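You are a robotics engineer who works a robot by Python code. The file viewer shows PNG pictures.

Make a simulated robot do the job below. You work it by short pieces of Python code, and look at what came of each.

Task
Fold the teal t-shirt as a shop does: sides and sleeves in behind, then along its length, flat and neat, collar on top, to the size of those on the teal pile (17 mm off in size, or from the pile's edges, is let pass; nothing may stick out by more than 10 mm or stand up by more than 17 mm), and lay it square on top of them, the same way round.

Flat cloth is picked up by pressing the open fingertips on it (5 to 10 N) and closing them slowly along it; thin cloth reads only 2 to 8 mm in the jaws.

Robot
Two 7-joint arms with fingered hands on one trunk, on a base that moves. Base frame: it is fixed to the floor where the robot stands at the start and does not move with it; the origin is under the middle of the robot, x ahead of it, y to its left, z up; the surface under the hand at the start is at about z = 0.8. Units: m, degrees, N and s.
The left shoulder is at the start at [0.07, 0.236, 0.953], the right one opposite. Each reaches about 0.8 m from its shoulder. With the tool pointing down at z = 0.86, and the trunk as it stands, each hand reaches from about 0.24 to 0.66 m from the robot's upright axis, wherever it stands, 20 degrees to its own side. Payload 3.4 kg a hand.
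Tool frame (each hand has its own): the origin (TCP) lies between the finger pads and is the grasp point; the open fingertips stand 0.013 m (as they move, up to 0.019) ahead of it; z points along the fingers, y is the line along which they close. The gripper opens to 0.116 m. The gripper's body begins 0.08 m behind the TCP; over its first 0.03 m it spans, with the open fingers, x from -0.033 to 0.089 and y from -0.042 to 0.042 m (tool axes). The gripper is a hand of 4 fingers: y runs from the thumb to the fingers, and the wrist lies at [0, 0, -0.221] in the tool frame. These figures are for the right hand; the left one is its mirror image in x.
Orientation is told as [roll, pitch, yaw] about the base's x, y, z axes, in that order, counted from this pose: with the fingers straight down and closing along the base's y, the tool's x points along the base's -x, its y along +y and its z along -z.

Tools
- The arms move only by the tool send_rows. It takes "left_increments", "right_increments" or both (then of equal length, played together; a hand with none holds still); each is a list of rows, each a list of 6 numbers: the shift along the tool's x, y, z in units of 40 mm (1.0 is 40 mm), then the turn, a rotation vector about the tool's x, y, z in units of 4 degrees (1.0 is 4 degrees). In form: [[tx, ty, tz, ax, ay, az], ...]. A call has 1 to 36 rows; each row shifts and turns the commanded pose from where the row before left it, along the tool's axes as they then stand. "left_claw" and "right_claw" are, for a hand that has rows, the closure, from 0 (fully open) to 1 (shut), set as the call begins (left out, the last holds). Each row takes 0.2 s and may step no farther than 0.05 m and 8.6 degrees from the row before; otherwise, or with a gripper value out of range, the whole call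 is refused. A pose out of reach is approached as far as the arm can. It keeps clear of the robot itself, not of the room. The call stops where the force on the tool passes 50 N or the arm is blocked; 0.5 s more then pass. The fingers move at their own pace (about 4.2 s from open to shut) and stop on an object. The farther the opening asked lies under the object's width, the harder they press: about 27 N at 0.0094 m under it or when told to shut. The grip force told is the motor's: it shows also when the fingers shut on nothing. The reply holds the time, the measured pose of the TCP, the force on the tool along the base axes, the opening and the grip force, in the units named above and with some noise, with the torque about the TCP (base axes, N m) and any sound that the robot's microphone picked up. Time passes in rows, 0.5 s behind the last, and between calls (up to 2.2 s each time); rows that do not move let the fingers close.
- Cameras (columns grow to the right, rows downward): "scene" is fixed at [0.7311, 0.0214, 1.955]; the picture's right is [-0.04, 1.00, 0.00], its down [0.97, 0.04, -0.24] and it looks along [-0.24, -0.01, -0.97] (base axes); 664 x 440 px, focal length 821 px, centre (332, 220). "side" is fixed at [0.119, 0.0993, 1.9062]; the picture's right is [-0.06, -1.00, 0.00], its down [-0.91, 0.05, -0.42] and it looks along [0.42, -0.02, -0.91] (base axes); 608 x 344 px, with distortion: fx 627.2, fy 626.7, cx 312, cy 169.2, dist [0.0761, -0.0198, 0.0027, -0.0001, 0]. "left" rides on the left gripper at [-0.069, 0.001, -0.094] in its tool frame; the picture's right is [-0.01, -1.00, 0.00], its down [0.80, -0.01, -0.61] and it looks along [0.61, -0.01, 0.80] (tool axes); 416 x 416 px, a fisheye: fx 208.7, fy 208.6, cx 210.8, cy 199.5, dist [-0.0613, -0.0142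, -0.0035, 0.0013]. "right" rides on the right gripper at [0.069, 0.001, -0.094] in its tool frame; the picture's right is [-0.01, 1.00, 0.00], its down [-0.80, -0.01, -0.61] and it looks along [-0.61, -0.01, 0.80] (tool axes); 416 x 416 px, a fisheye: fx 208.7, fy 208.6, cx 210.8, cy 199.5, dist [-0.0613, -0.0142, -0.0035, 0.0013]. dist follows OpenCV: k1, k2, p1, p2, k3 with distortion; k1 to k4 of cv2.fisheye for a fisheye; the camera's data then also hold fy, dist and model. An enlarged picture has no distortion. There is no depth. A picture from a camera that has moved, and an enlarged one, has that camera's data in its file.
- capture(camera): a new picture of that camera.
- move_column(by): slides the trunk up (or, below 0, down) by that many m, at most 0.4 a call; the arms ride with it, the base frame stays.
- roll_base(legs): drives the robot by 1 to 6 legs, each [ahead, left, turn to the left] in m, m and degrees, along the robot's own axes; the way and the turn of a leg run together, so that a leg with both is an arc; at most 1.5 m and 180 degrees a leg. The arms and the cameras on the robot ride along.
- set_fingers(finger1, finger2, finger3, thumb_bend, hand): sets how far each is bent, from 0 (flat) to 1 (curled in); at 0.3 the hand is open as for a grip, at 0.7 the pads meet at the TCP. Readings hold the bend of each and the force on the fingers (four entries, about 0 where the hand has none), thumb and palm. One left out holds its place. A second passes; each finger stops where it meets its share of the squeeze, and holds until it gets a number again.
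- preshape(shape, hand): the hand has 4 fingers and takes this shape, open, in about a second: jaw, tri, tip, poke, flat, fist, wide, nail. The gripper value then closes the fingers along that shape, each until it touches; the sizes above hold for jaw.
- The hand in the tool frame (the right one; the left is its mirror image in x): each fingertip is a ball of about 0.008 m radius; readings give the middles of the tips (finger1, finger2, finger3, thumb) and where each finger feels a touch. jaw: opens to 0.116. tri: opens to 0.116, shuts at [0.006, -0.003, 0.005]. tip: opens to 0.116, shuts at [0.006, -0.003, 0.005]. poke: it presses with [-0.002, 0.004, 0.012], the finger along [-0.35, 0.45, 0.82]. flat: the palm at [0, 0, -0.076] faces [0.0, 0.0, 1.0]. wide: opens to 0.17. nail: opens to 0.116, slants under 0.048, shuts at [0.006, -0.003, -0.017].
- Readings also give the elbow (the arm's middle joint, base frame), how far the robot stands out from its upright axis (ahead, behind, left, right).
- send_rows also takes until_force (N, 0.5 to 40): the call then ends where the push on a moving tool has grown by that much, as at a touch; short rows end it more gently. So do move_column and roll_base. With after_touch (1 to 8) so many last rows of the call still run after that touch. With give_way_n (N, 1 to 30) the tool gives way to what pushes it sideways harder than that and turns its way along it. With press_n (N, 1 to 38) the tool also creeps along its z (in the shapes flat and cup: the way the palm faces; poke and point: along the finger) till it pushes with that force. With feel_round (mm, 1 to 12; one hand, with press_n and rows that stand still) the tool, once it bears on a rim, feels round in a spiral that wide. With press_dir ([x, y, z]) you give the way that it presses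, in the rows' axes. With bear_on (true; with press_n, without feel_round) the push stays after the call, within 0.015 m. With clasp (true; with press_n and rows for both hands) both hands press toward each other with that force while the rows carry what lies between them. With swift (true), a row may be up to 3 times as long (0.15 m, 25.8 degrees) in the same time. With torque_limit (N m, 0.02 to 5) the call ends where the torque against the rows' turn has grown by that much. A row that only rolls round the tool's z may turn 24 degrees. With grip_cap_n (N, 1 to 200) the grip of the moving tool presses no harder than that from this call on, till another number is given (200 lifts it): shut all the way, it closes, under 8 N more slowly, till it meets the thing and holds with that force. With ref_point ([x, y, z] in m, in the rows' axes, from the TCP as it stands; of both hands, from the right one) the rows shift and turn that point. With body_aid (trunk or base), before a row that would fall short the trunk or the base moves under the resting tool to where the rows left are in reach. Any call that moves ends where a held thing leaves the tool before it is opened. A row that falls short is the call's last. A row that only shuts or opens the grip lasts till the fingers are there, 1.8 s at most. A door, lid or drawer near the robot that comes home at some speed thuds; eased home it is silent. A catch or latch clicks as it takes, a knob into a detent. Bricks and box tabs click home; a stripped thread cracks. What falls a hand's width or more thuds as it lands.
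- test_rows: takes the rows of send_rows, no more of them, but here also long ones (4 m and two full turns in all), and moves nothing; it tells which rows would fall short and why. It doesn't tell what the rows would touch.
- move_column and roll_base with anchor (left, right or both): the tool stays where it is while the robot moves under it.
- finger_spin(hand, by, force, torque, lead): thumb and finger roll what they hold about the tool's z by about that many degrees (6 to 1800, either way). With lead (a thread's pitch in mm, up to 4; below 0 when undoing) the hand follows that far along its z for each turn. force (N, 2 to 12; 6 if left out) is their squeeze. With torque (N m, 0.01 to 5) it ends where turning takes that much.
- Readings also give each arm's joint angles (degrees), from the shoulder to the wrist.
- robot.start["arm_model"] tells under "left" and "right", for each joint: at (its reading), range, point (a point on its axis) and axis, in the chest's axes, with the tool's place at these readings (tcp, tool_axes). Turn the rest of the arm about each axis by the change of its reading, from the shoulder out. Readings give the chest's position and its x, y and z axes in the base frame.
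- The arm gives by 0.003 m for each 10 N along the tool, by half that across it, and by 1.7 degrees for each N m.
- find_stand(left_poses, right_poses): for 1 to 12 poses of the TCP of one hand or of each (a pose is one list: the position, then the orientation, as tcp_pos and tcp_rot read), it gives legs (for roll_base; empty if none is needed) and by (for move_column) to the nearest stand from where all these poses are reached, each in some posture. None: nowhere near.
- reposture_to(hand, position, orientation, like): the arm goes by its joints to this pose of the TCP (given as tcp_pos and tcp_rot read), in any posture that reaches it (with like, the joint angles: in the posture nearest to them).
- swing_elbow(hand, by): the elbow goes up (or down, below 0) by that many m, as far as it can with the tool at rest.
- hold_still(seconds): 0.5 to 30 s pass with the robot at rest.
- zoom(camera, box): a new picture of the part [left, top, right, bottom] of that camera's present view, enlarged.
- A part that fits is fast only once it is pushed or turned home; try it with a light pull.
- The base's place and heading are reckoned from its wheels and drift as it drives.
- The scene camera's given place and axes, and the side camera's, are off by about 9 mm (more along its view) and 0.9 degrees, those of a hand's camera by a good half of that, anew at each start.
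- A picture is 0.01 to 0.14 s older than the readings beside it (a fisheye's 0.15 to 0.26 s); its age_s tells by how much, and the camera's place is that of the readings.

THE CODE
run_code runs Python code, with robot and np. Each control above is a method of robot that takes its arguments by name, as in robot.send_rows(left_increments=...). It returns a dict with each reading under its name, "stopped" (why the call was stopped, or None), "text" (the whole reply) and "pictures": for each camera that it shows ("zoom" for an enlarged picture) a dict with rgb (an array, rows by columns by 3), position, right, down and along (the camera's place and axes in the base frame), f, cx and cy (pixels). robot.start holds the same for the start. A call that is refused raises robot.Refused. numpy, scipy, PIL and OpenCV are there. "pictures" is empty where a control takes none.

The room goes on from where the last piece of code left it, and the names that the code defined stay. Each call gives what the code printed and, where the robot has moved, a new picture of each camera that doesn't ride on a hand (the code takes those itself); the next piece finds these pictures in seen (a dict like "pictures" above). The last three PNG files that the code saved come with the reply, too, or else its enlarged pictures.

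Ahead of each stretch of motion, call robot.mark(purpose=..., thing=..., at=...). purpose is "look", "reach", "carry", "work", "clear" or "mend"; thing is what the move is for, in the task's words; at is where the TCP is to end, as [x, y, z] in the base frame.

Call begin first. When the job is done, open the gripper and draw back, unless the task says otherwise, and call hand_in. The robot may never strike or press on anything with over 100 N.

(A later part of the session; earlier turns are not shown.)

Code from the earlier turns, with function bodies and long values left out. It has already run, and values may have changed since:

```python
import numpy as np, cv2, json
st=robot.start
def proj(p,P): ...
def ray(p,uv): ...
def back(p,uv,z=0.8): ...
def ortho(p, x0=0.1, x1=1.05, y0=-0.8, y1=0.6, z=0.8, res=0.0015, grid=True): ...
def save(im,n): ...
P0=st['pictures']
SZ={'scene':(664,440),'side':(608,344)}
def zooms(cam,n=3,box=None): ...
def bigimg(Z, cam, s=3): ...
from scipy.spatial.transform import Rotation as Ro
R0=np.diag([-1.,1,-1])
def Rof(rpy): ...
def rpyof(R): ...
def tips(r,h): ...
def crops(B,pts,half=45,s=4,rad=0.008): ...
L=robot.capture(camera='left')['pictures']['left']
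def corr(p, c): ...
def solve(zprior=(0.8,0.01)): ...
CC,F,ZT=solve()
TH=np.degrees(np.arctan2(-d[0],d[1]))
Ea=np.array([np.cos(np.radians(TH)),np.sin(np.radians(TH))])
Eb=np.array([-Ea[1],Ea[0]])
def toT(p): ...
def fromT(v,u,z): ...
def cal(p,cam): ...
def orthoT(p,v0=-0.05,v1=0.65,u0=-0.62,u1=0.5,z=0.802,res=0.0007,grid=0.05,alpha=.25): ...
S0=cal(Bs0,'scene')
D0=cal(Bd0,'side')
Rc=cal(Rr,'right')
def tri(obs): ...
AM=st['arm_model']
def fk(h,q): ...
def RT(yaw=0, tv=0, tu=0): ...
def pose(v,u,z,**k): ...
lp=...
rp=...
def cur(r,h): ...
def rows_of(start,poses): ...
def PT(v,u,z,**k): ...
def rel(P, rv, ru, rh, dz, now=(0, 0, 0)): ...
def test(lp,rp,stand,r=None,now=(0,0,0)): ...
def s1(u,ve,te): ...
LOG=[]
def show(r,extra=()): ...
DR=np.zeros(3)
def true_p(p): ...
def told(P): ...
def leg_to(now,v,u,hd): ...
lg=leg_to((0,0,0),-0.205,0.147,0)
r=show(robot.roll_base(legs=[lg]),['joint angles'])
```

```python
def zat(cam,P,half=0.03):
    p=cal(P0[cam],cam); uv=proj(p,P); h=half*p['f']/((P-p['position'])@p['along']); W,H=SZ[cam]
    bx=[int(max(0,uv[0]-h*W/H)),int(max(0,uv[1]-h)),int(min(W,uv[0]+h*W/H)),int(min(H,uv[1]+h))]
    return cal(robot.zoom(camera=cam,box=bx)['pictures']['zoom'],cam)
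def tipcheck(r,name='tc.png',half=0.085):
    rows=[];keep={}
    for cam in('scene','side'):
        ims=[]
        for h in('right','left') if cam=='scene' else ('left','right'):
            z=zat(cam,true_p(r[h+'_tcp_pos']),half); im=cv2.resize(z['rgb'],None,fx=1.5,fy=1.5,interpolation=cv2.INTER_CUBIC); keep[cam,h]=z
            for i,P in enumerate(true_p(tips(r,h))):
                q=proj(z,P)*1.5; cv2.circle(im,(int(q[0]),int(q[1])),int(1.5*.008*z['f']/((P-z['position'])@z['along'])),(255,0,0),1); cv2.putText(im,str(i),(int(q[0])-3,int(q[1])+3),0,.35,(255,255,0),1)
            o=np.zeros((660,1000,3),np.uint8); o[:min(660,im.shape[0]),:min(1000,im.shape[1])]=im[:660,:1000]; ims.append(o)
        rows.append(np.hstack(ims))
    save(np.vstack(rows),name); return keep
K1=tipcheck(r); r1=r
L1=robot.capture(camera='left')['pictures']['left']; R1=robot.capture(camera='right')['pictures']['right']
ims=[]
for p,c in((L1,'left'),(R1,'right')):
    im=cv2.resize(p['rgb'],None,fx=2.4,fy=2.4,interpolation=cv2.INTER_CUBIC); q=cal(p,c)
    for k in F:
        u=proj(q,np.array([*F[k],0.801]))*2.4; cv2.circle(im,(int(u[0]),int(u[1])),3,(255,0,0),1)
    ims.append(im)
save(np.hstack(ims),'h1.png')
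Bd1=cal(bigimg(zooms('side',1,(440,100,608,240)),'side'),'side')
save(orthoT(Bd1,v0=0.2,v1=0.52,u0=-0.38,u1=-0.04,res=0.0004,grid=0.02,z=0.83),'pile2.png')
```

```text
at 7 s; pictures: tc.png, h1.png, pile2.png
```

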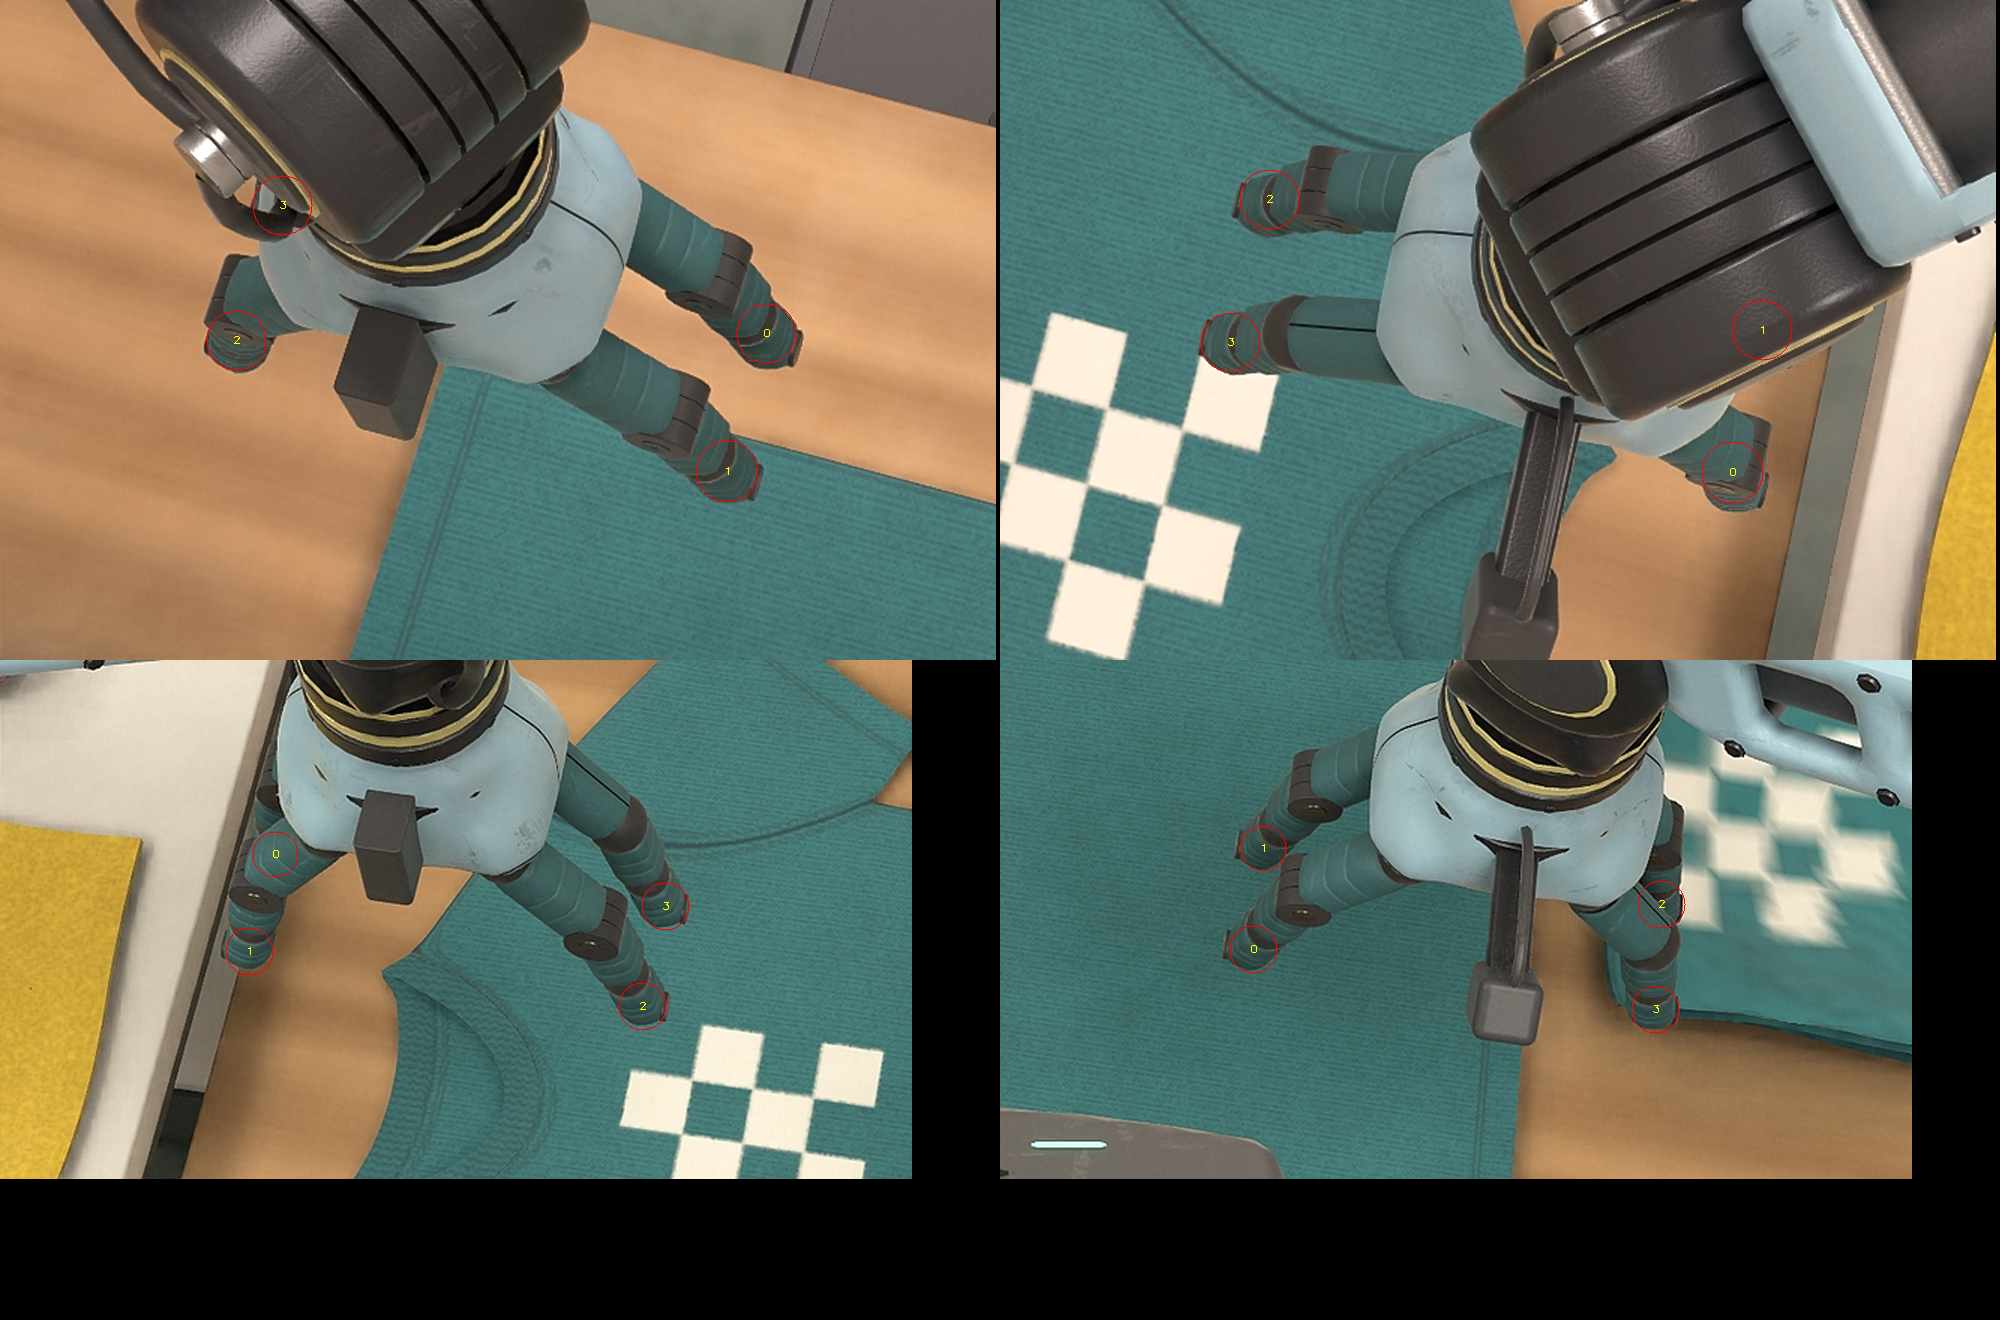

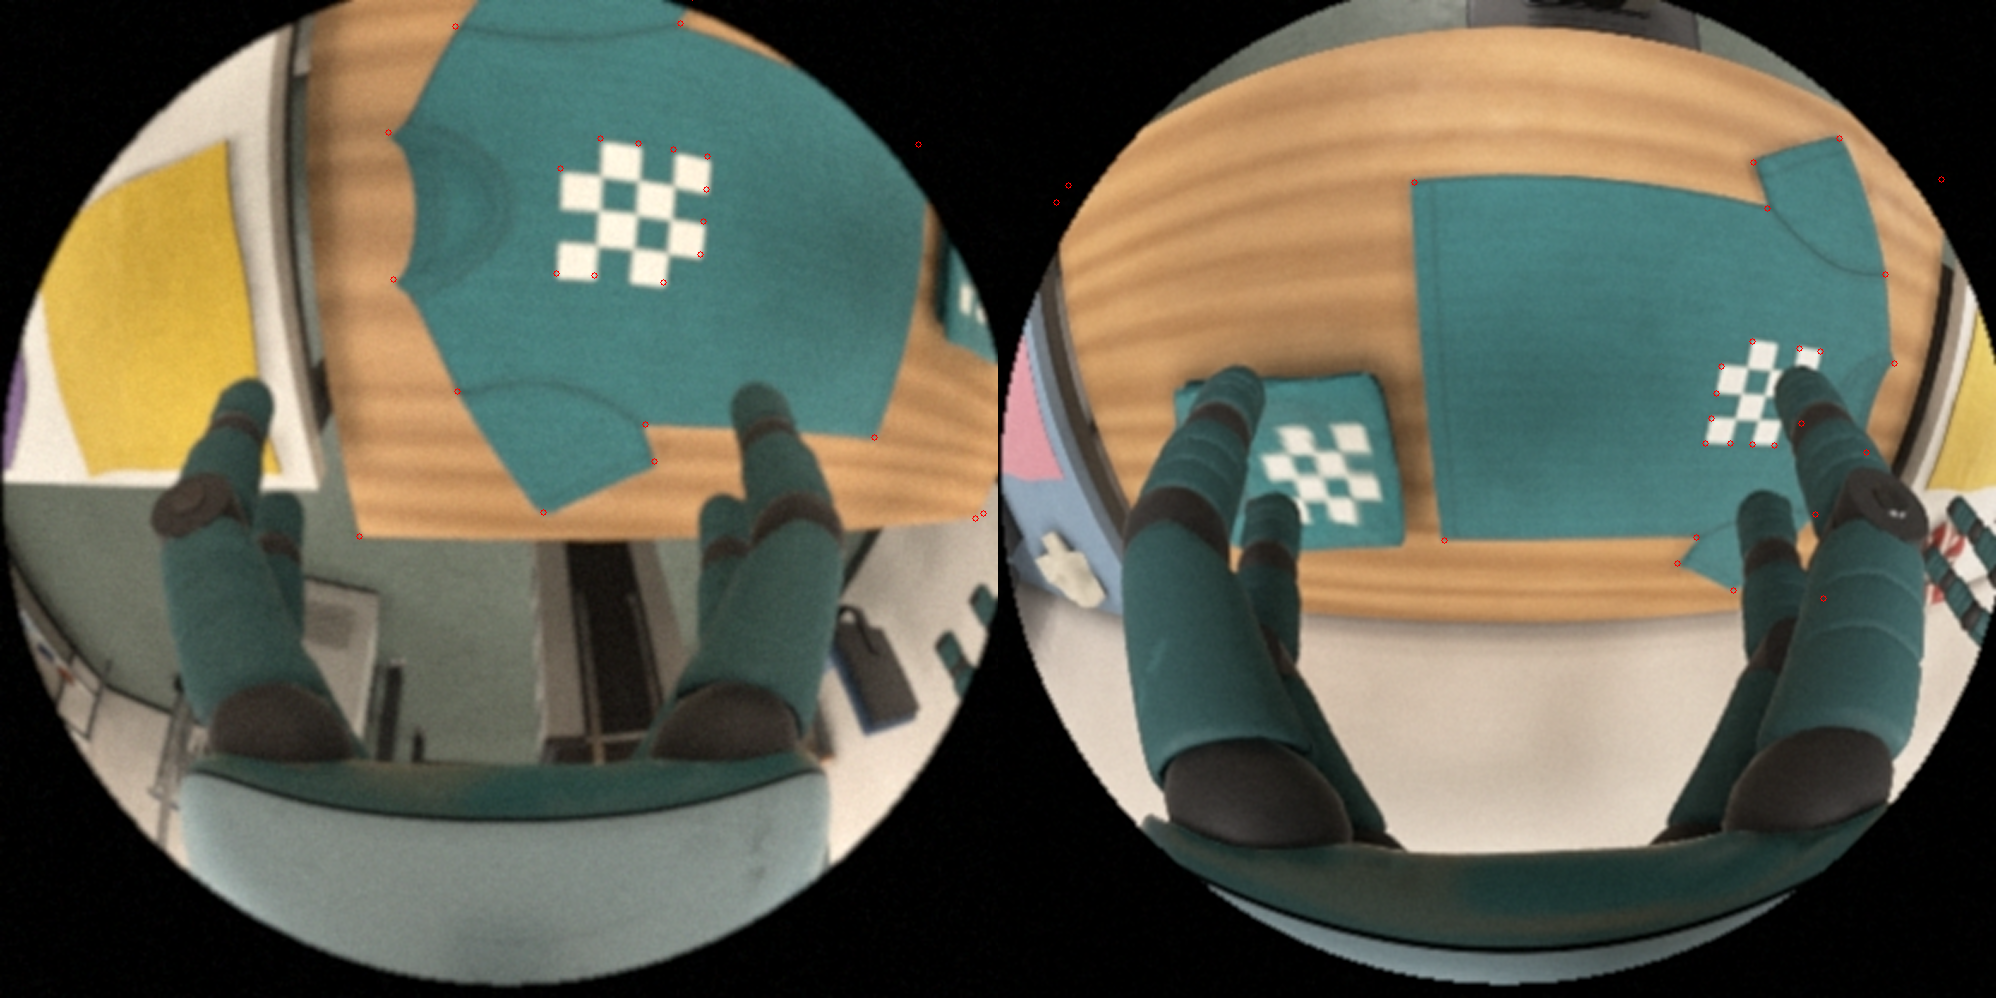

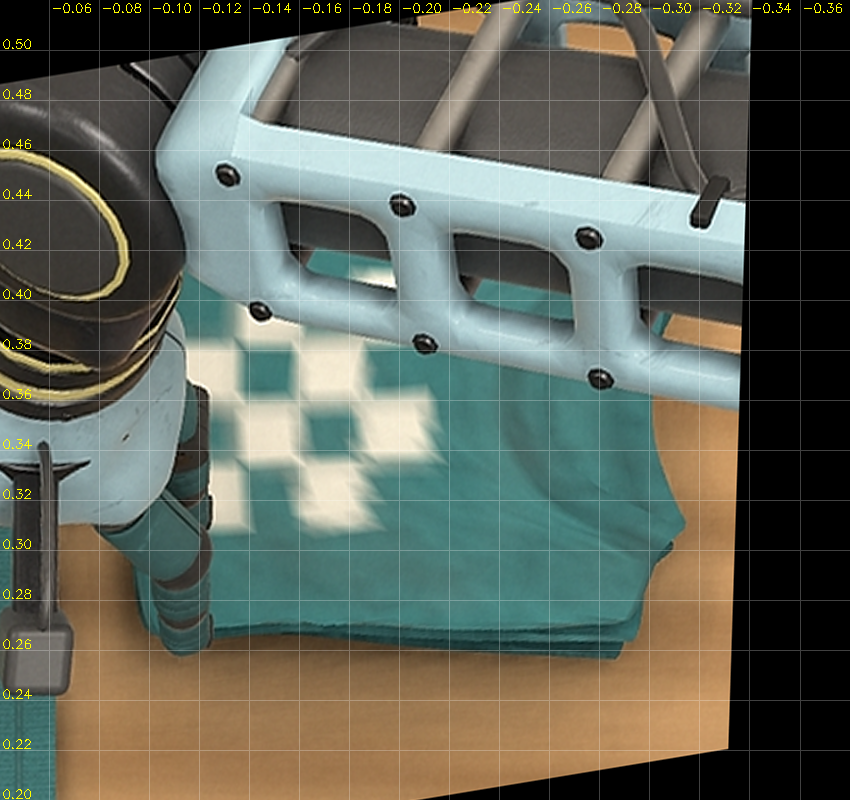

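```python
from scipy.interpolate import PchipInterpolator, CubicSpline
def ease(n,ramp=.25):
    t=(np.arange(n)+.5)/n; w=np.minimum(1,np.minimum(t,1-t)/ramp+.08); return np.cumsum(w)/w.sum()
def path(start,way,n,ts=None,ramp=.25):
    W=[start]+list(way); P=np.array([w[0] for w in W])
    if ts is None:
        d=np.r_[0,np.cumsum(np.linalg.norm(np.diff(P,axis=0),axis=1)+1e-4)]; ts=d/d[-1]
    Rref=W[len(W)//2][1] if len(W)>2 else W[0][1]
    rv=np.array([Ro.from_matrix(w[1]@Rref.T).as_rotvec() for w in W])
    s=ease(n,ramp); pp=PchipInterpolator(ts,P)(s); rr=PchipInterpolator(ts,rv)(s)
    return [(p,Ro.from_rotvec(q).as_matrix()@Rref) for p,q in zip(pp,rr)]
def mk(r,left=None,right=None,n=12,ts=None,ramp=.25,tail=0):
    kw={}
    for h,w in(('left',left),('right',right)):
        if w is not None:
            s=cur(r,h); kw[h+'_increments']=rows_of(s,path(s,[told(P) for P in w],n,ts,ramp))+[[0.]*6]*tail
    return kw
def chk(kw):
    for k,v in kw.items():
        v=np.array(v); print(k,len(v),'max step',np.linalg.norm(v[:,:3],axis=1).max()*.04,'deg',np.linalg.norm(v[:,3:],axis=1).max()*4)
    t=robot.test_rows(**kw)['text']; print('\n'.join(l for l in t.split('\n') if 'fingertips' not in l)); return 'fall short' not in t
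UL,UR,VF=0.327,-0.040,0.385
kw=mk(r,[PT(.35,UL-.003,.92,yaw=62),PT(VF,UL,.835,yaw=90)],[PT(.335,UR+.008,.93,yaw=62),PT(VF,UR,.835,yaw=90)],n=16,ts=[0,.62,1])
if chk(kw):
    robot.mark(purpose='reach',thing='teal t-shirt',at=[float(x) for x in fromT(VF,UL,.815)])
    r=show(robot.send_rows(**kw,left_claw=.62,right_claw=.62),['joint angles','fingertips','bend'])
    print(list(r['pictures']))
def hands(name='h.png',s=2.4):
    global HL,HR
    HL=robot.capture(camera='left')['pictures']['left']; HR=robot.capture(camera='right')['pictures']['right']
    save(cv2.resize(np.hstack([HL['rgb'],HR['rgb']]),None,fx=s,fy=s,interpolation=cv2.INTER_CUBIC),name)
K2=tipcheck(r); hands()
```

```text
left_increments 16 max step 0.019988275934040418 deg 8.235041857303948
right_increments 16 max step 0.028118729314268686 deg 8.219834504750647
every row is in reach
t 11.5 stopped: None
  left T [0.3842 0.3273] z 0.8351 rot [0.1, 0.0, 77.0] F [0.2, -0.4, 0.4] w 0.0448 g 0.0 ('joint angles', [85.8, 16.4, -123.7, 50.2, -69.2, 61.0, 29.2]) ('fingertips', [[-0.0196, 0.0304, 0.0041], [0.0192, 0.0302, 0.0039], [0.019, -0.0301, 0.004], [-0.019, -0.0293, 0.0033]]) ('bend', [0.55, 0.55, 0.55, 0.55])
  right T [ 0.3845 -0.0398] z 0.8354 rot [0.1, -0.1, 77.3] F [0.6, -0.2, -0.2] w 0.0448 g 0.0 ('joint angles', [84.7, 18.4, -120.2, 51.1, 107.3, -62.2, -150.1]) ('fingertips', [[0.019, 0.0304, 0.0044], [-0.0188, 0.0298, 0.0055], [-0.0202, -0.0302, 0.0047], [0.0189, -0.0295, 0.0044]]) ('bend', [0.55, 0.55, 0.55, 0.54])
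[]
at 12 s; pictures: scene, side, tc.png, h.png
```

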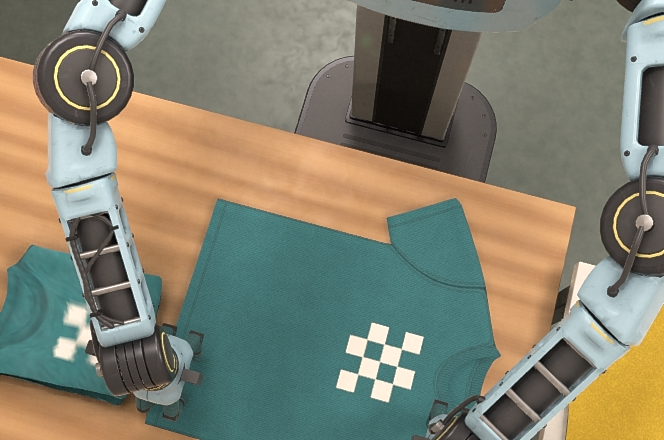

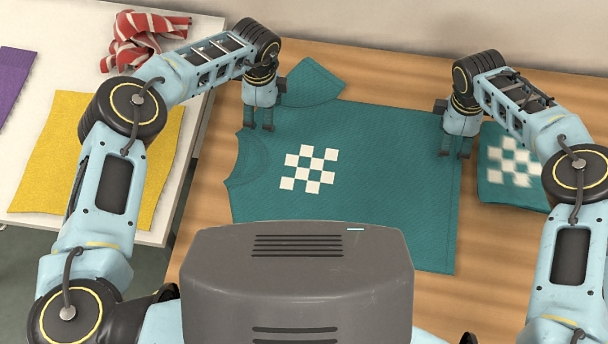

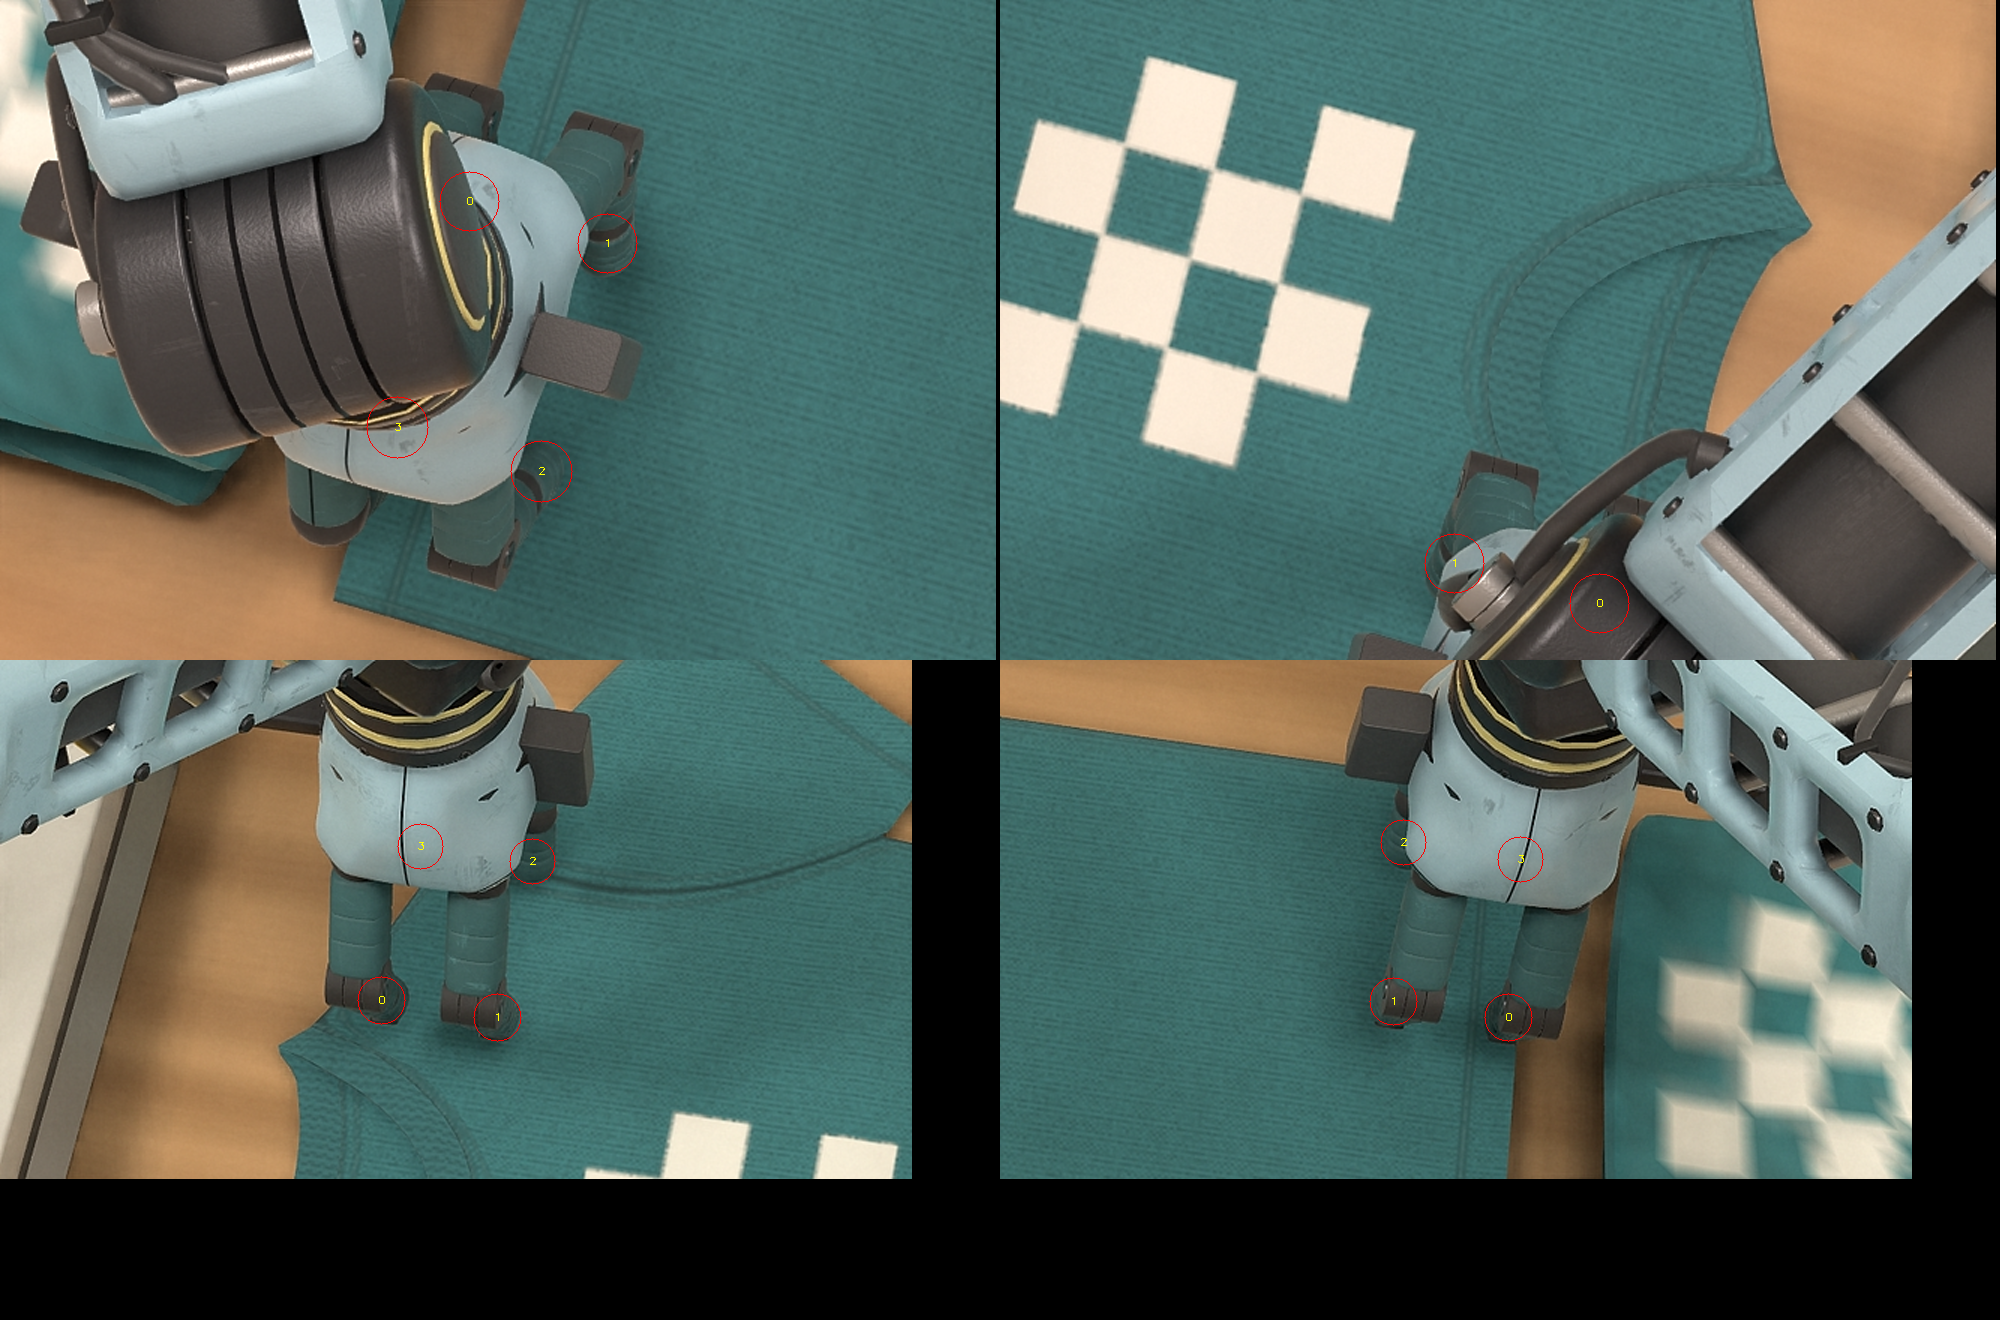

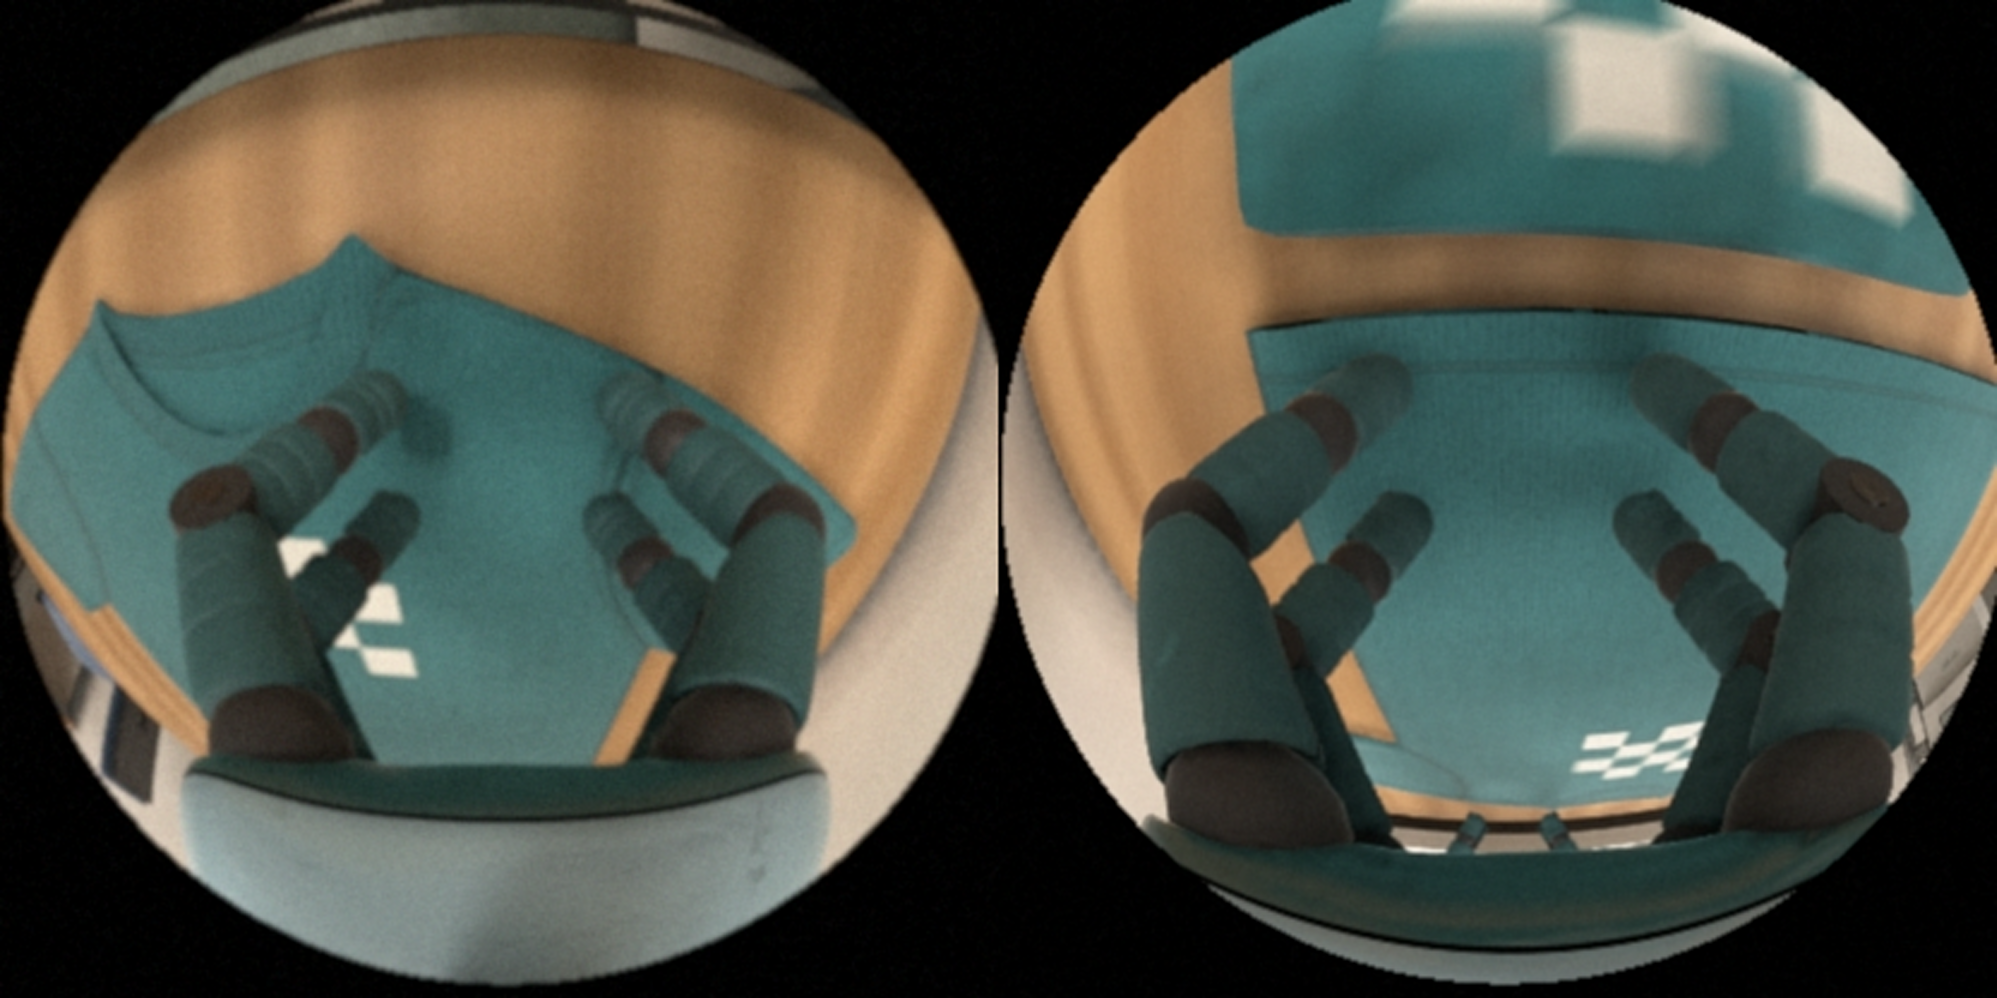

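```python
Z6=[0.]*6
robot.mark(purpose='reach',thing='teal t-shirt',at=[float(x) for x in fromT(VF,UL,.813)])
dn=[[0,0,.2,0,0,0],[0,0,.12,0,0,0],[0,0,.05,0,0,0]]+[Z6]*4
r=show(robot.send_rows(left_increments=dn,right_increments=dn,press_n=7),['finger forces'])
if all(4<r[h+'_contact_force'][2]<12 for h in('left','right')):
    r=show(robot.send_rows(left_increments=[Z6]*10,right_increments=[Z6]*10,press_n=7,left_claw=1,right_claw=1),['finger forces','fingertips'])
print(r['text'][-600:])
hands()
```

```text
t 13.6 stopped: None
  left T [0.3844 0.3273] z 0.8151 rot [0.1, 0.1, 76.9] F [0.1, 1.4, 8.7] w 0.0437 g 0.1 ('finger forces', [0.0, 0.0, 0.0, 0.0, 0.0, 0.0])
  right T [ 0.3845 -0.0395] z 0.816 rot [-0.1, 0.1, 77.3] F [0.4, 0.3, 9.1] w 0.0429 g 0.0 ('finger forces', [0.0, 0.1, 0.0, 0.0, 0.1, 0.0])
t 17.8 stopped: None
  left T [0.3842 0.3271] z 0.8162 rot [0.0, 0.2, 76.9] F [0.3, -0.6, 6.4] w 0.0 g 26.7 ('finger forces', [0.0, 0.0, 0.0, 0.1, 0.1, 0.0]) ('fingertips', [[-0.0182, 0.0112, 0.0052], [0.0181, 0.0084, 0.0061], [0.0187, -0.0086, 0.0066], [-0.0183, -0.0044, 0.0046]])
  right T [ 0.3842 -0.0396] z 0.8168 rot [0.1, -0.2, 77.3] F [-0.6, 0.5, 7.1] w 0.0 g 26.3 ('finger forces', [0.0, 0.0, 0.0, 0.0, 0.0, 0.1]) ('fingertips', [[0.0186, 0.0121, 0.0051], [-0.0184, 0.0094, 0.0058], [-0.0191, -0.0088, 0.0052], [0.0182, -0.0048, 0.0043]])
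ps: [[0.0186, 0.0121, 0.0051], [-0.0184, 0.0094, 0.0058], [-0.0191, -0.0088, 0.0052], [0.0182, -0.0048, 0.0043]]
right_joint angles: [81.0, 16.3, -118.9, 46.0, 106.8, -61.6, -152.3]
right_elbow: [0.397, -0.237, 1.176]
left joints allow a turn about the tool's z of: [200.0, -150.0]
right joints allow a turn about the tool's z of: [330.0, -20.0]
trunk travel left (down, up): [-0.739, 0.201]
robot x, y, heading: [0.135, 0.1177, -12.6]
stands out: [0.64, 0.26, 0.36, 0.36]
chest position: [0.1366, 0.1176, 1.232]
chest axes: [[0.9758, -0.2187, -0.0016], [0.2187, 0.9758, 0.0], [0.0015, -0.0003, 1.0]]
at 18 s; pictures: scene, side, h.png
```

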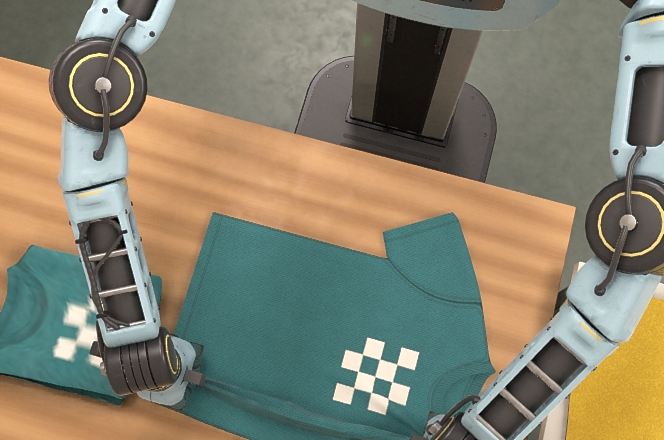

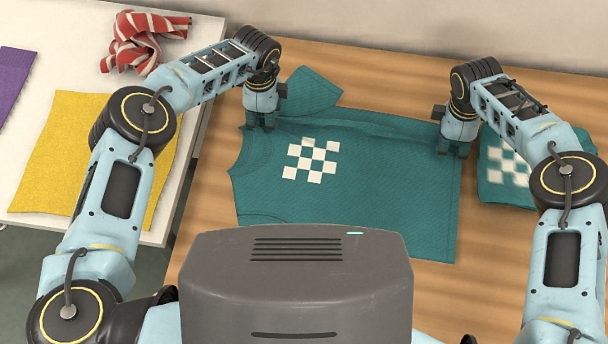

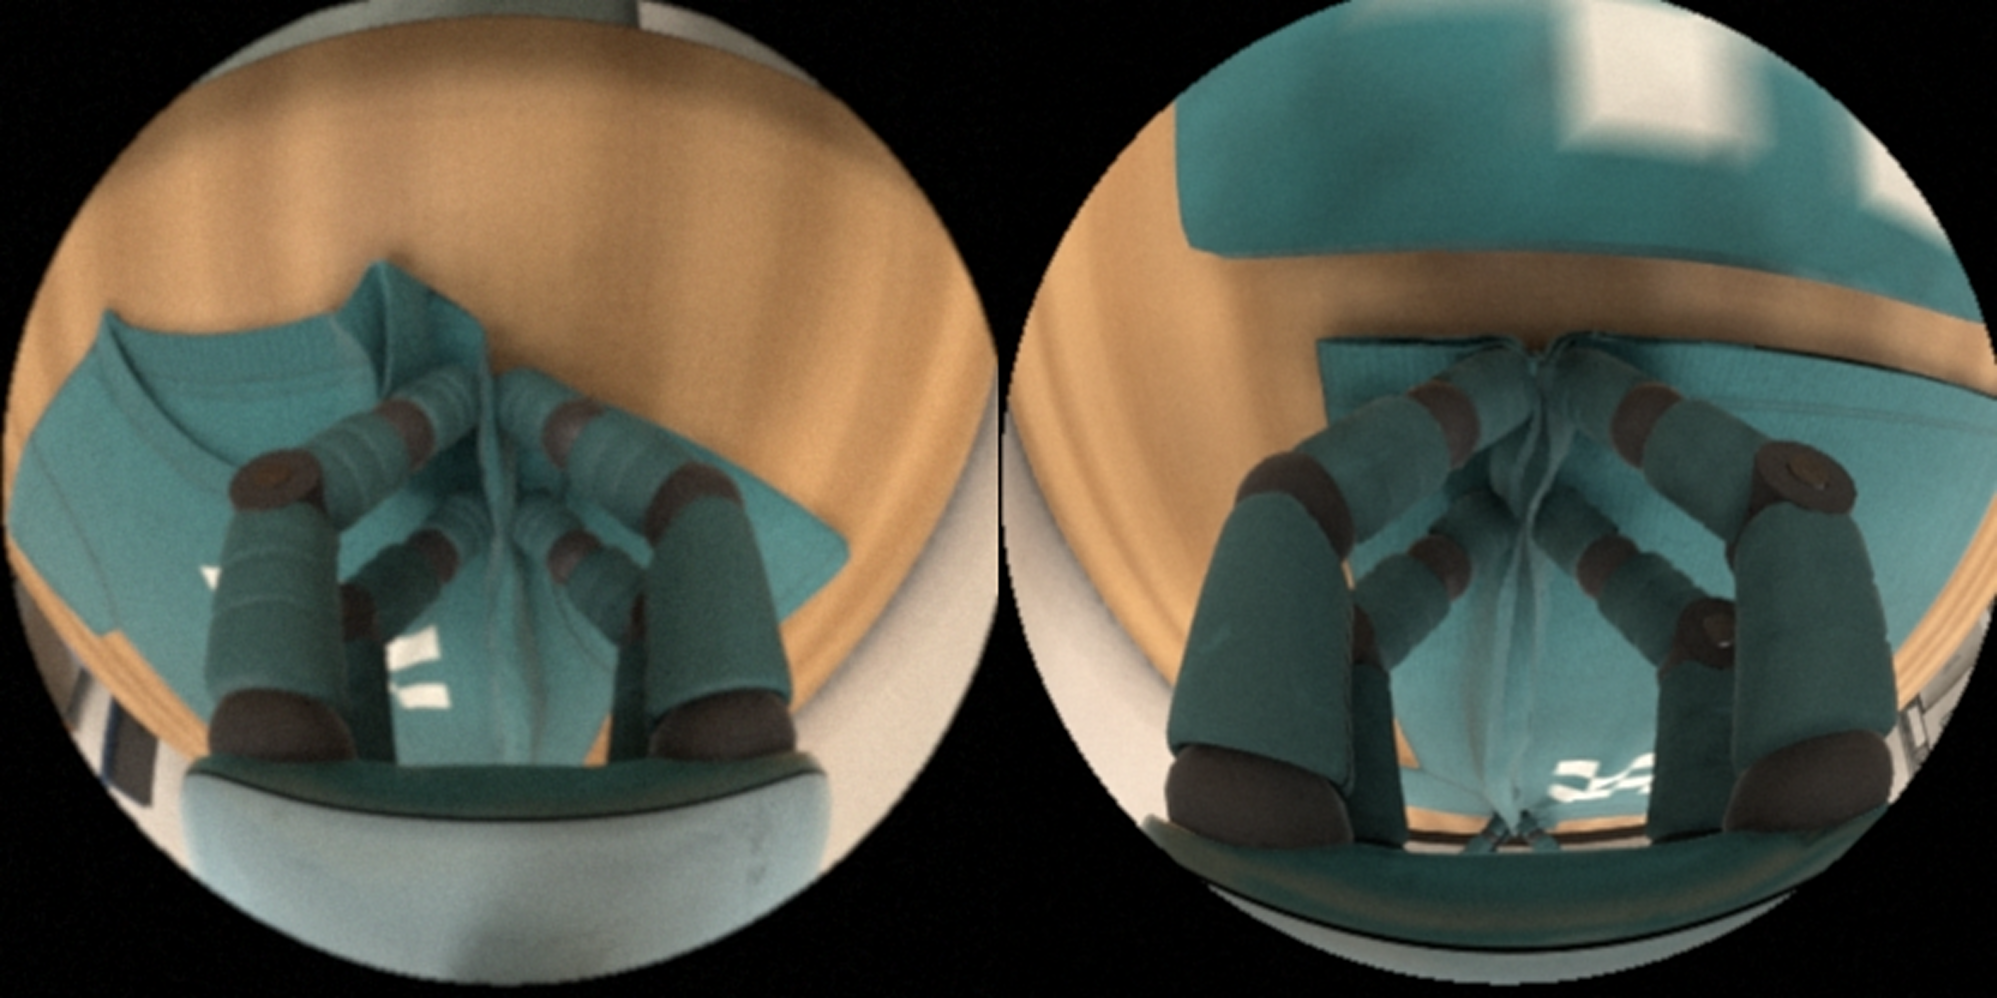

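```python
def hz(boxl=(150,100,270,220),boxr=(160,110,280,230),name='hz.png'):
    a=robot.zoom(camera='left',box=list(boxl))['pictures']['zoom']['rgb']; b=robot.zoom(camera='right',box=list(boxr))['pictures']['zoom']['rgb']
    im=np.hstack([a,b]).astype(float); im=(255*(im/255)**0.7).astype(np.uint8)
    save(cv2.resize(im,None,fx=2.2,fy=2.2,interpolation=cv2.INTER_CUBIC),name)
hz(); 
save(cv2.resize(robot.zoom(camera='scene',box=[150,330,450,440])['pictures']['zoom']['rgb'],None,fx=2,fy=2,interpolation=cv2.INTER_CUBIC),'a.png')
```

```text
at 18 s; pictures: hz.png, a.png
```

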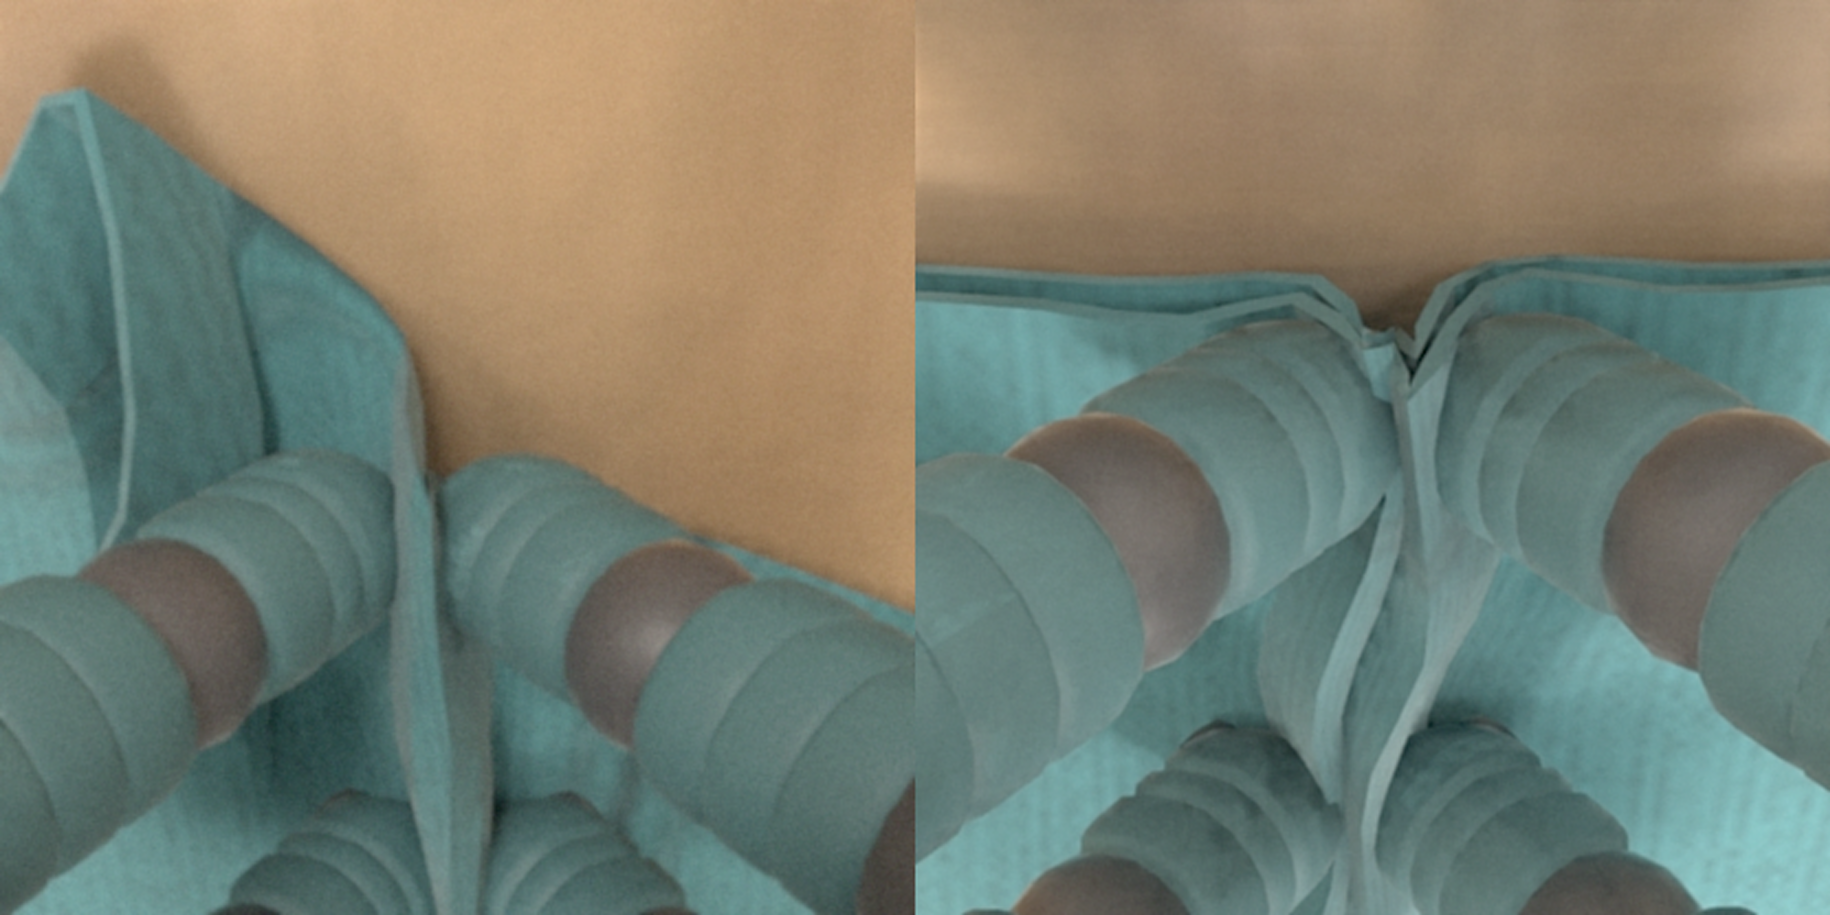

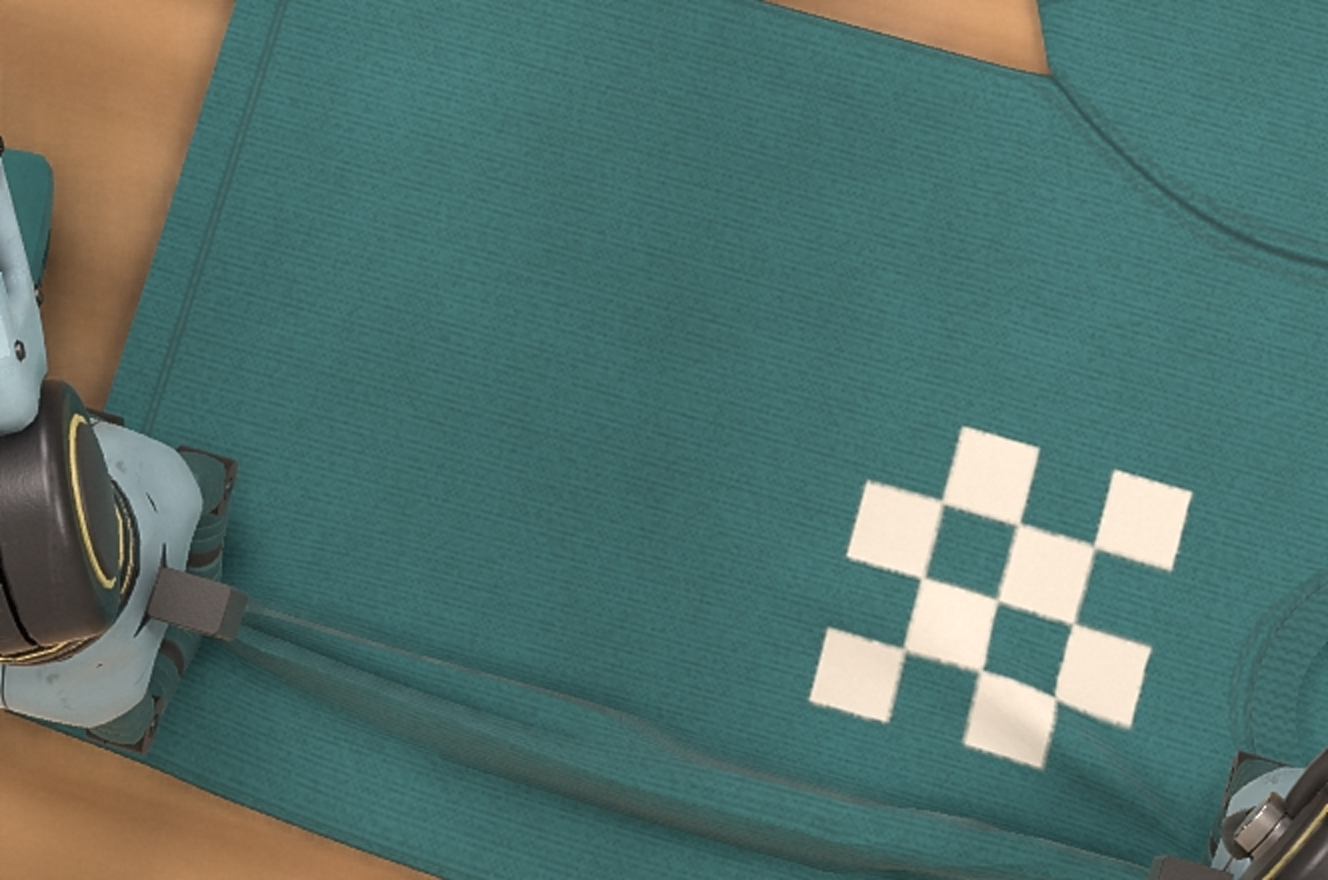

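```python
def both(way,uL,uR,**k):
    return [PT(v,uL,z,yaw=90,tv=t) for v,z,t in way],[PT(v,uR,z,yaw=90,tv=t) for v,z,t in way]
lw,rw=both([(.386,.87,-3),(.41,1.0,-13),(.485,1.165,-25)],UL+.006,UR+.002)
kw=mk(r,lw,rw,n=20)
if chk(kw):
    robot.mark(purpose='work',thing='teal t-shirt',at=[float(x) for x in lw[-1][0]])
    r=show(robot.send_rows(**kw),['joint angles'])
hands()
```

```text
left_increments 20 max step 0.02346532726221471 deg 1.8668432672299242
right_increments 20 max step 0.02341182980575396 deg 1.849684318336982
every row is in reach
t 22.6 stopped: None
  left T [0.4856 0.3328] z 1.1622 rot [-25.0, -0.2, 77.4] F [-1.5, 0.0, 0.4] w 0.0 g 26.8 ('joint angles', [116.5, 20.1, -116.5, 53.6, -73.0, 70.2, 30.2])
  right T [ 0.4853 -0.0369] z 1.1625 rot [-25.0, 0.2, 77.0] F [1.7, 0.8, -0.8] w 0.0 g 27.0 ('joint angles', [114.0, 21.4, -110.4, 54.4, 101.3, -72.6, -148.2])
at 23 s; pictures: scene, side, h.png
```

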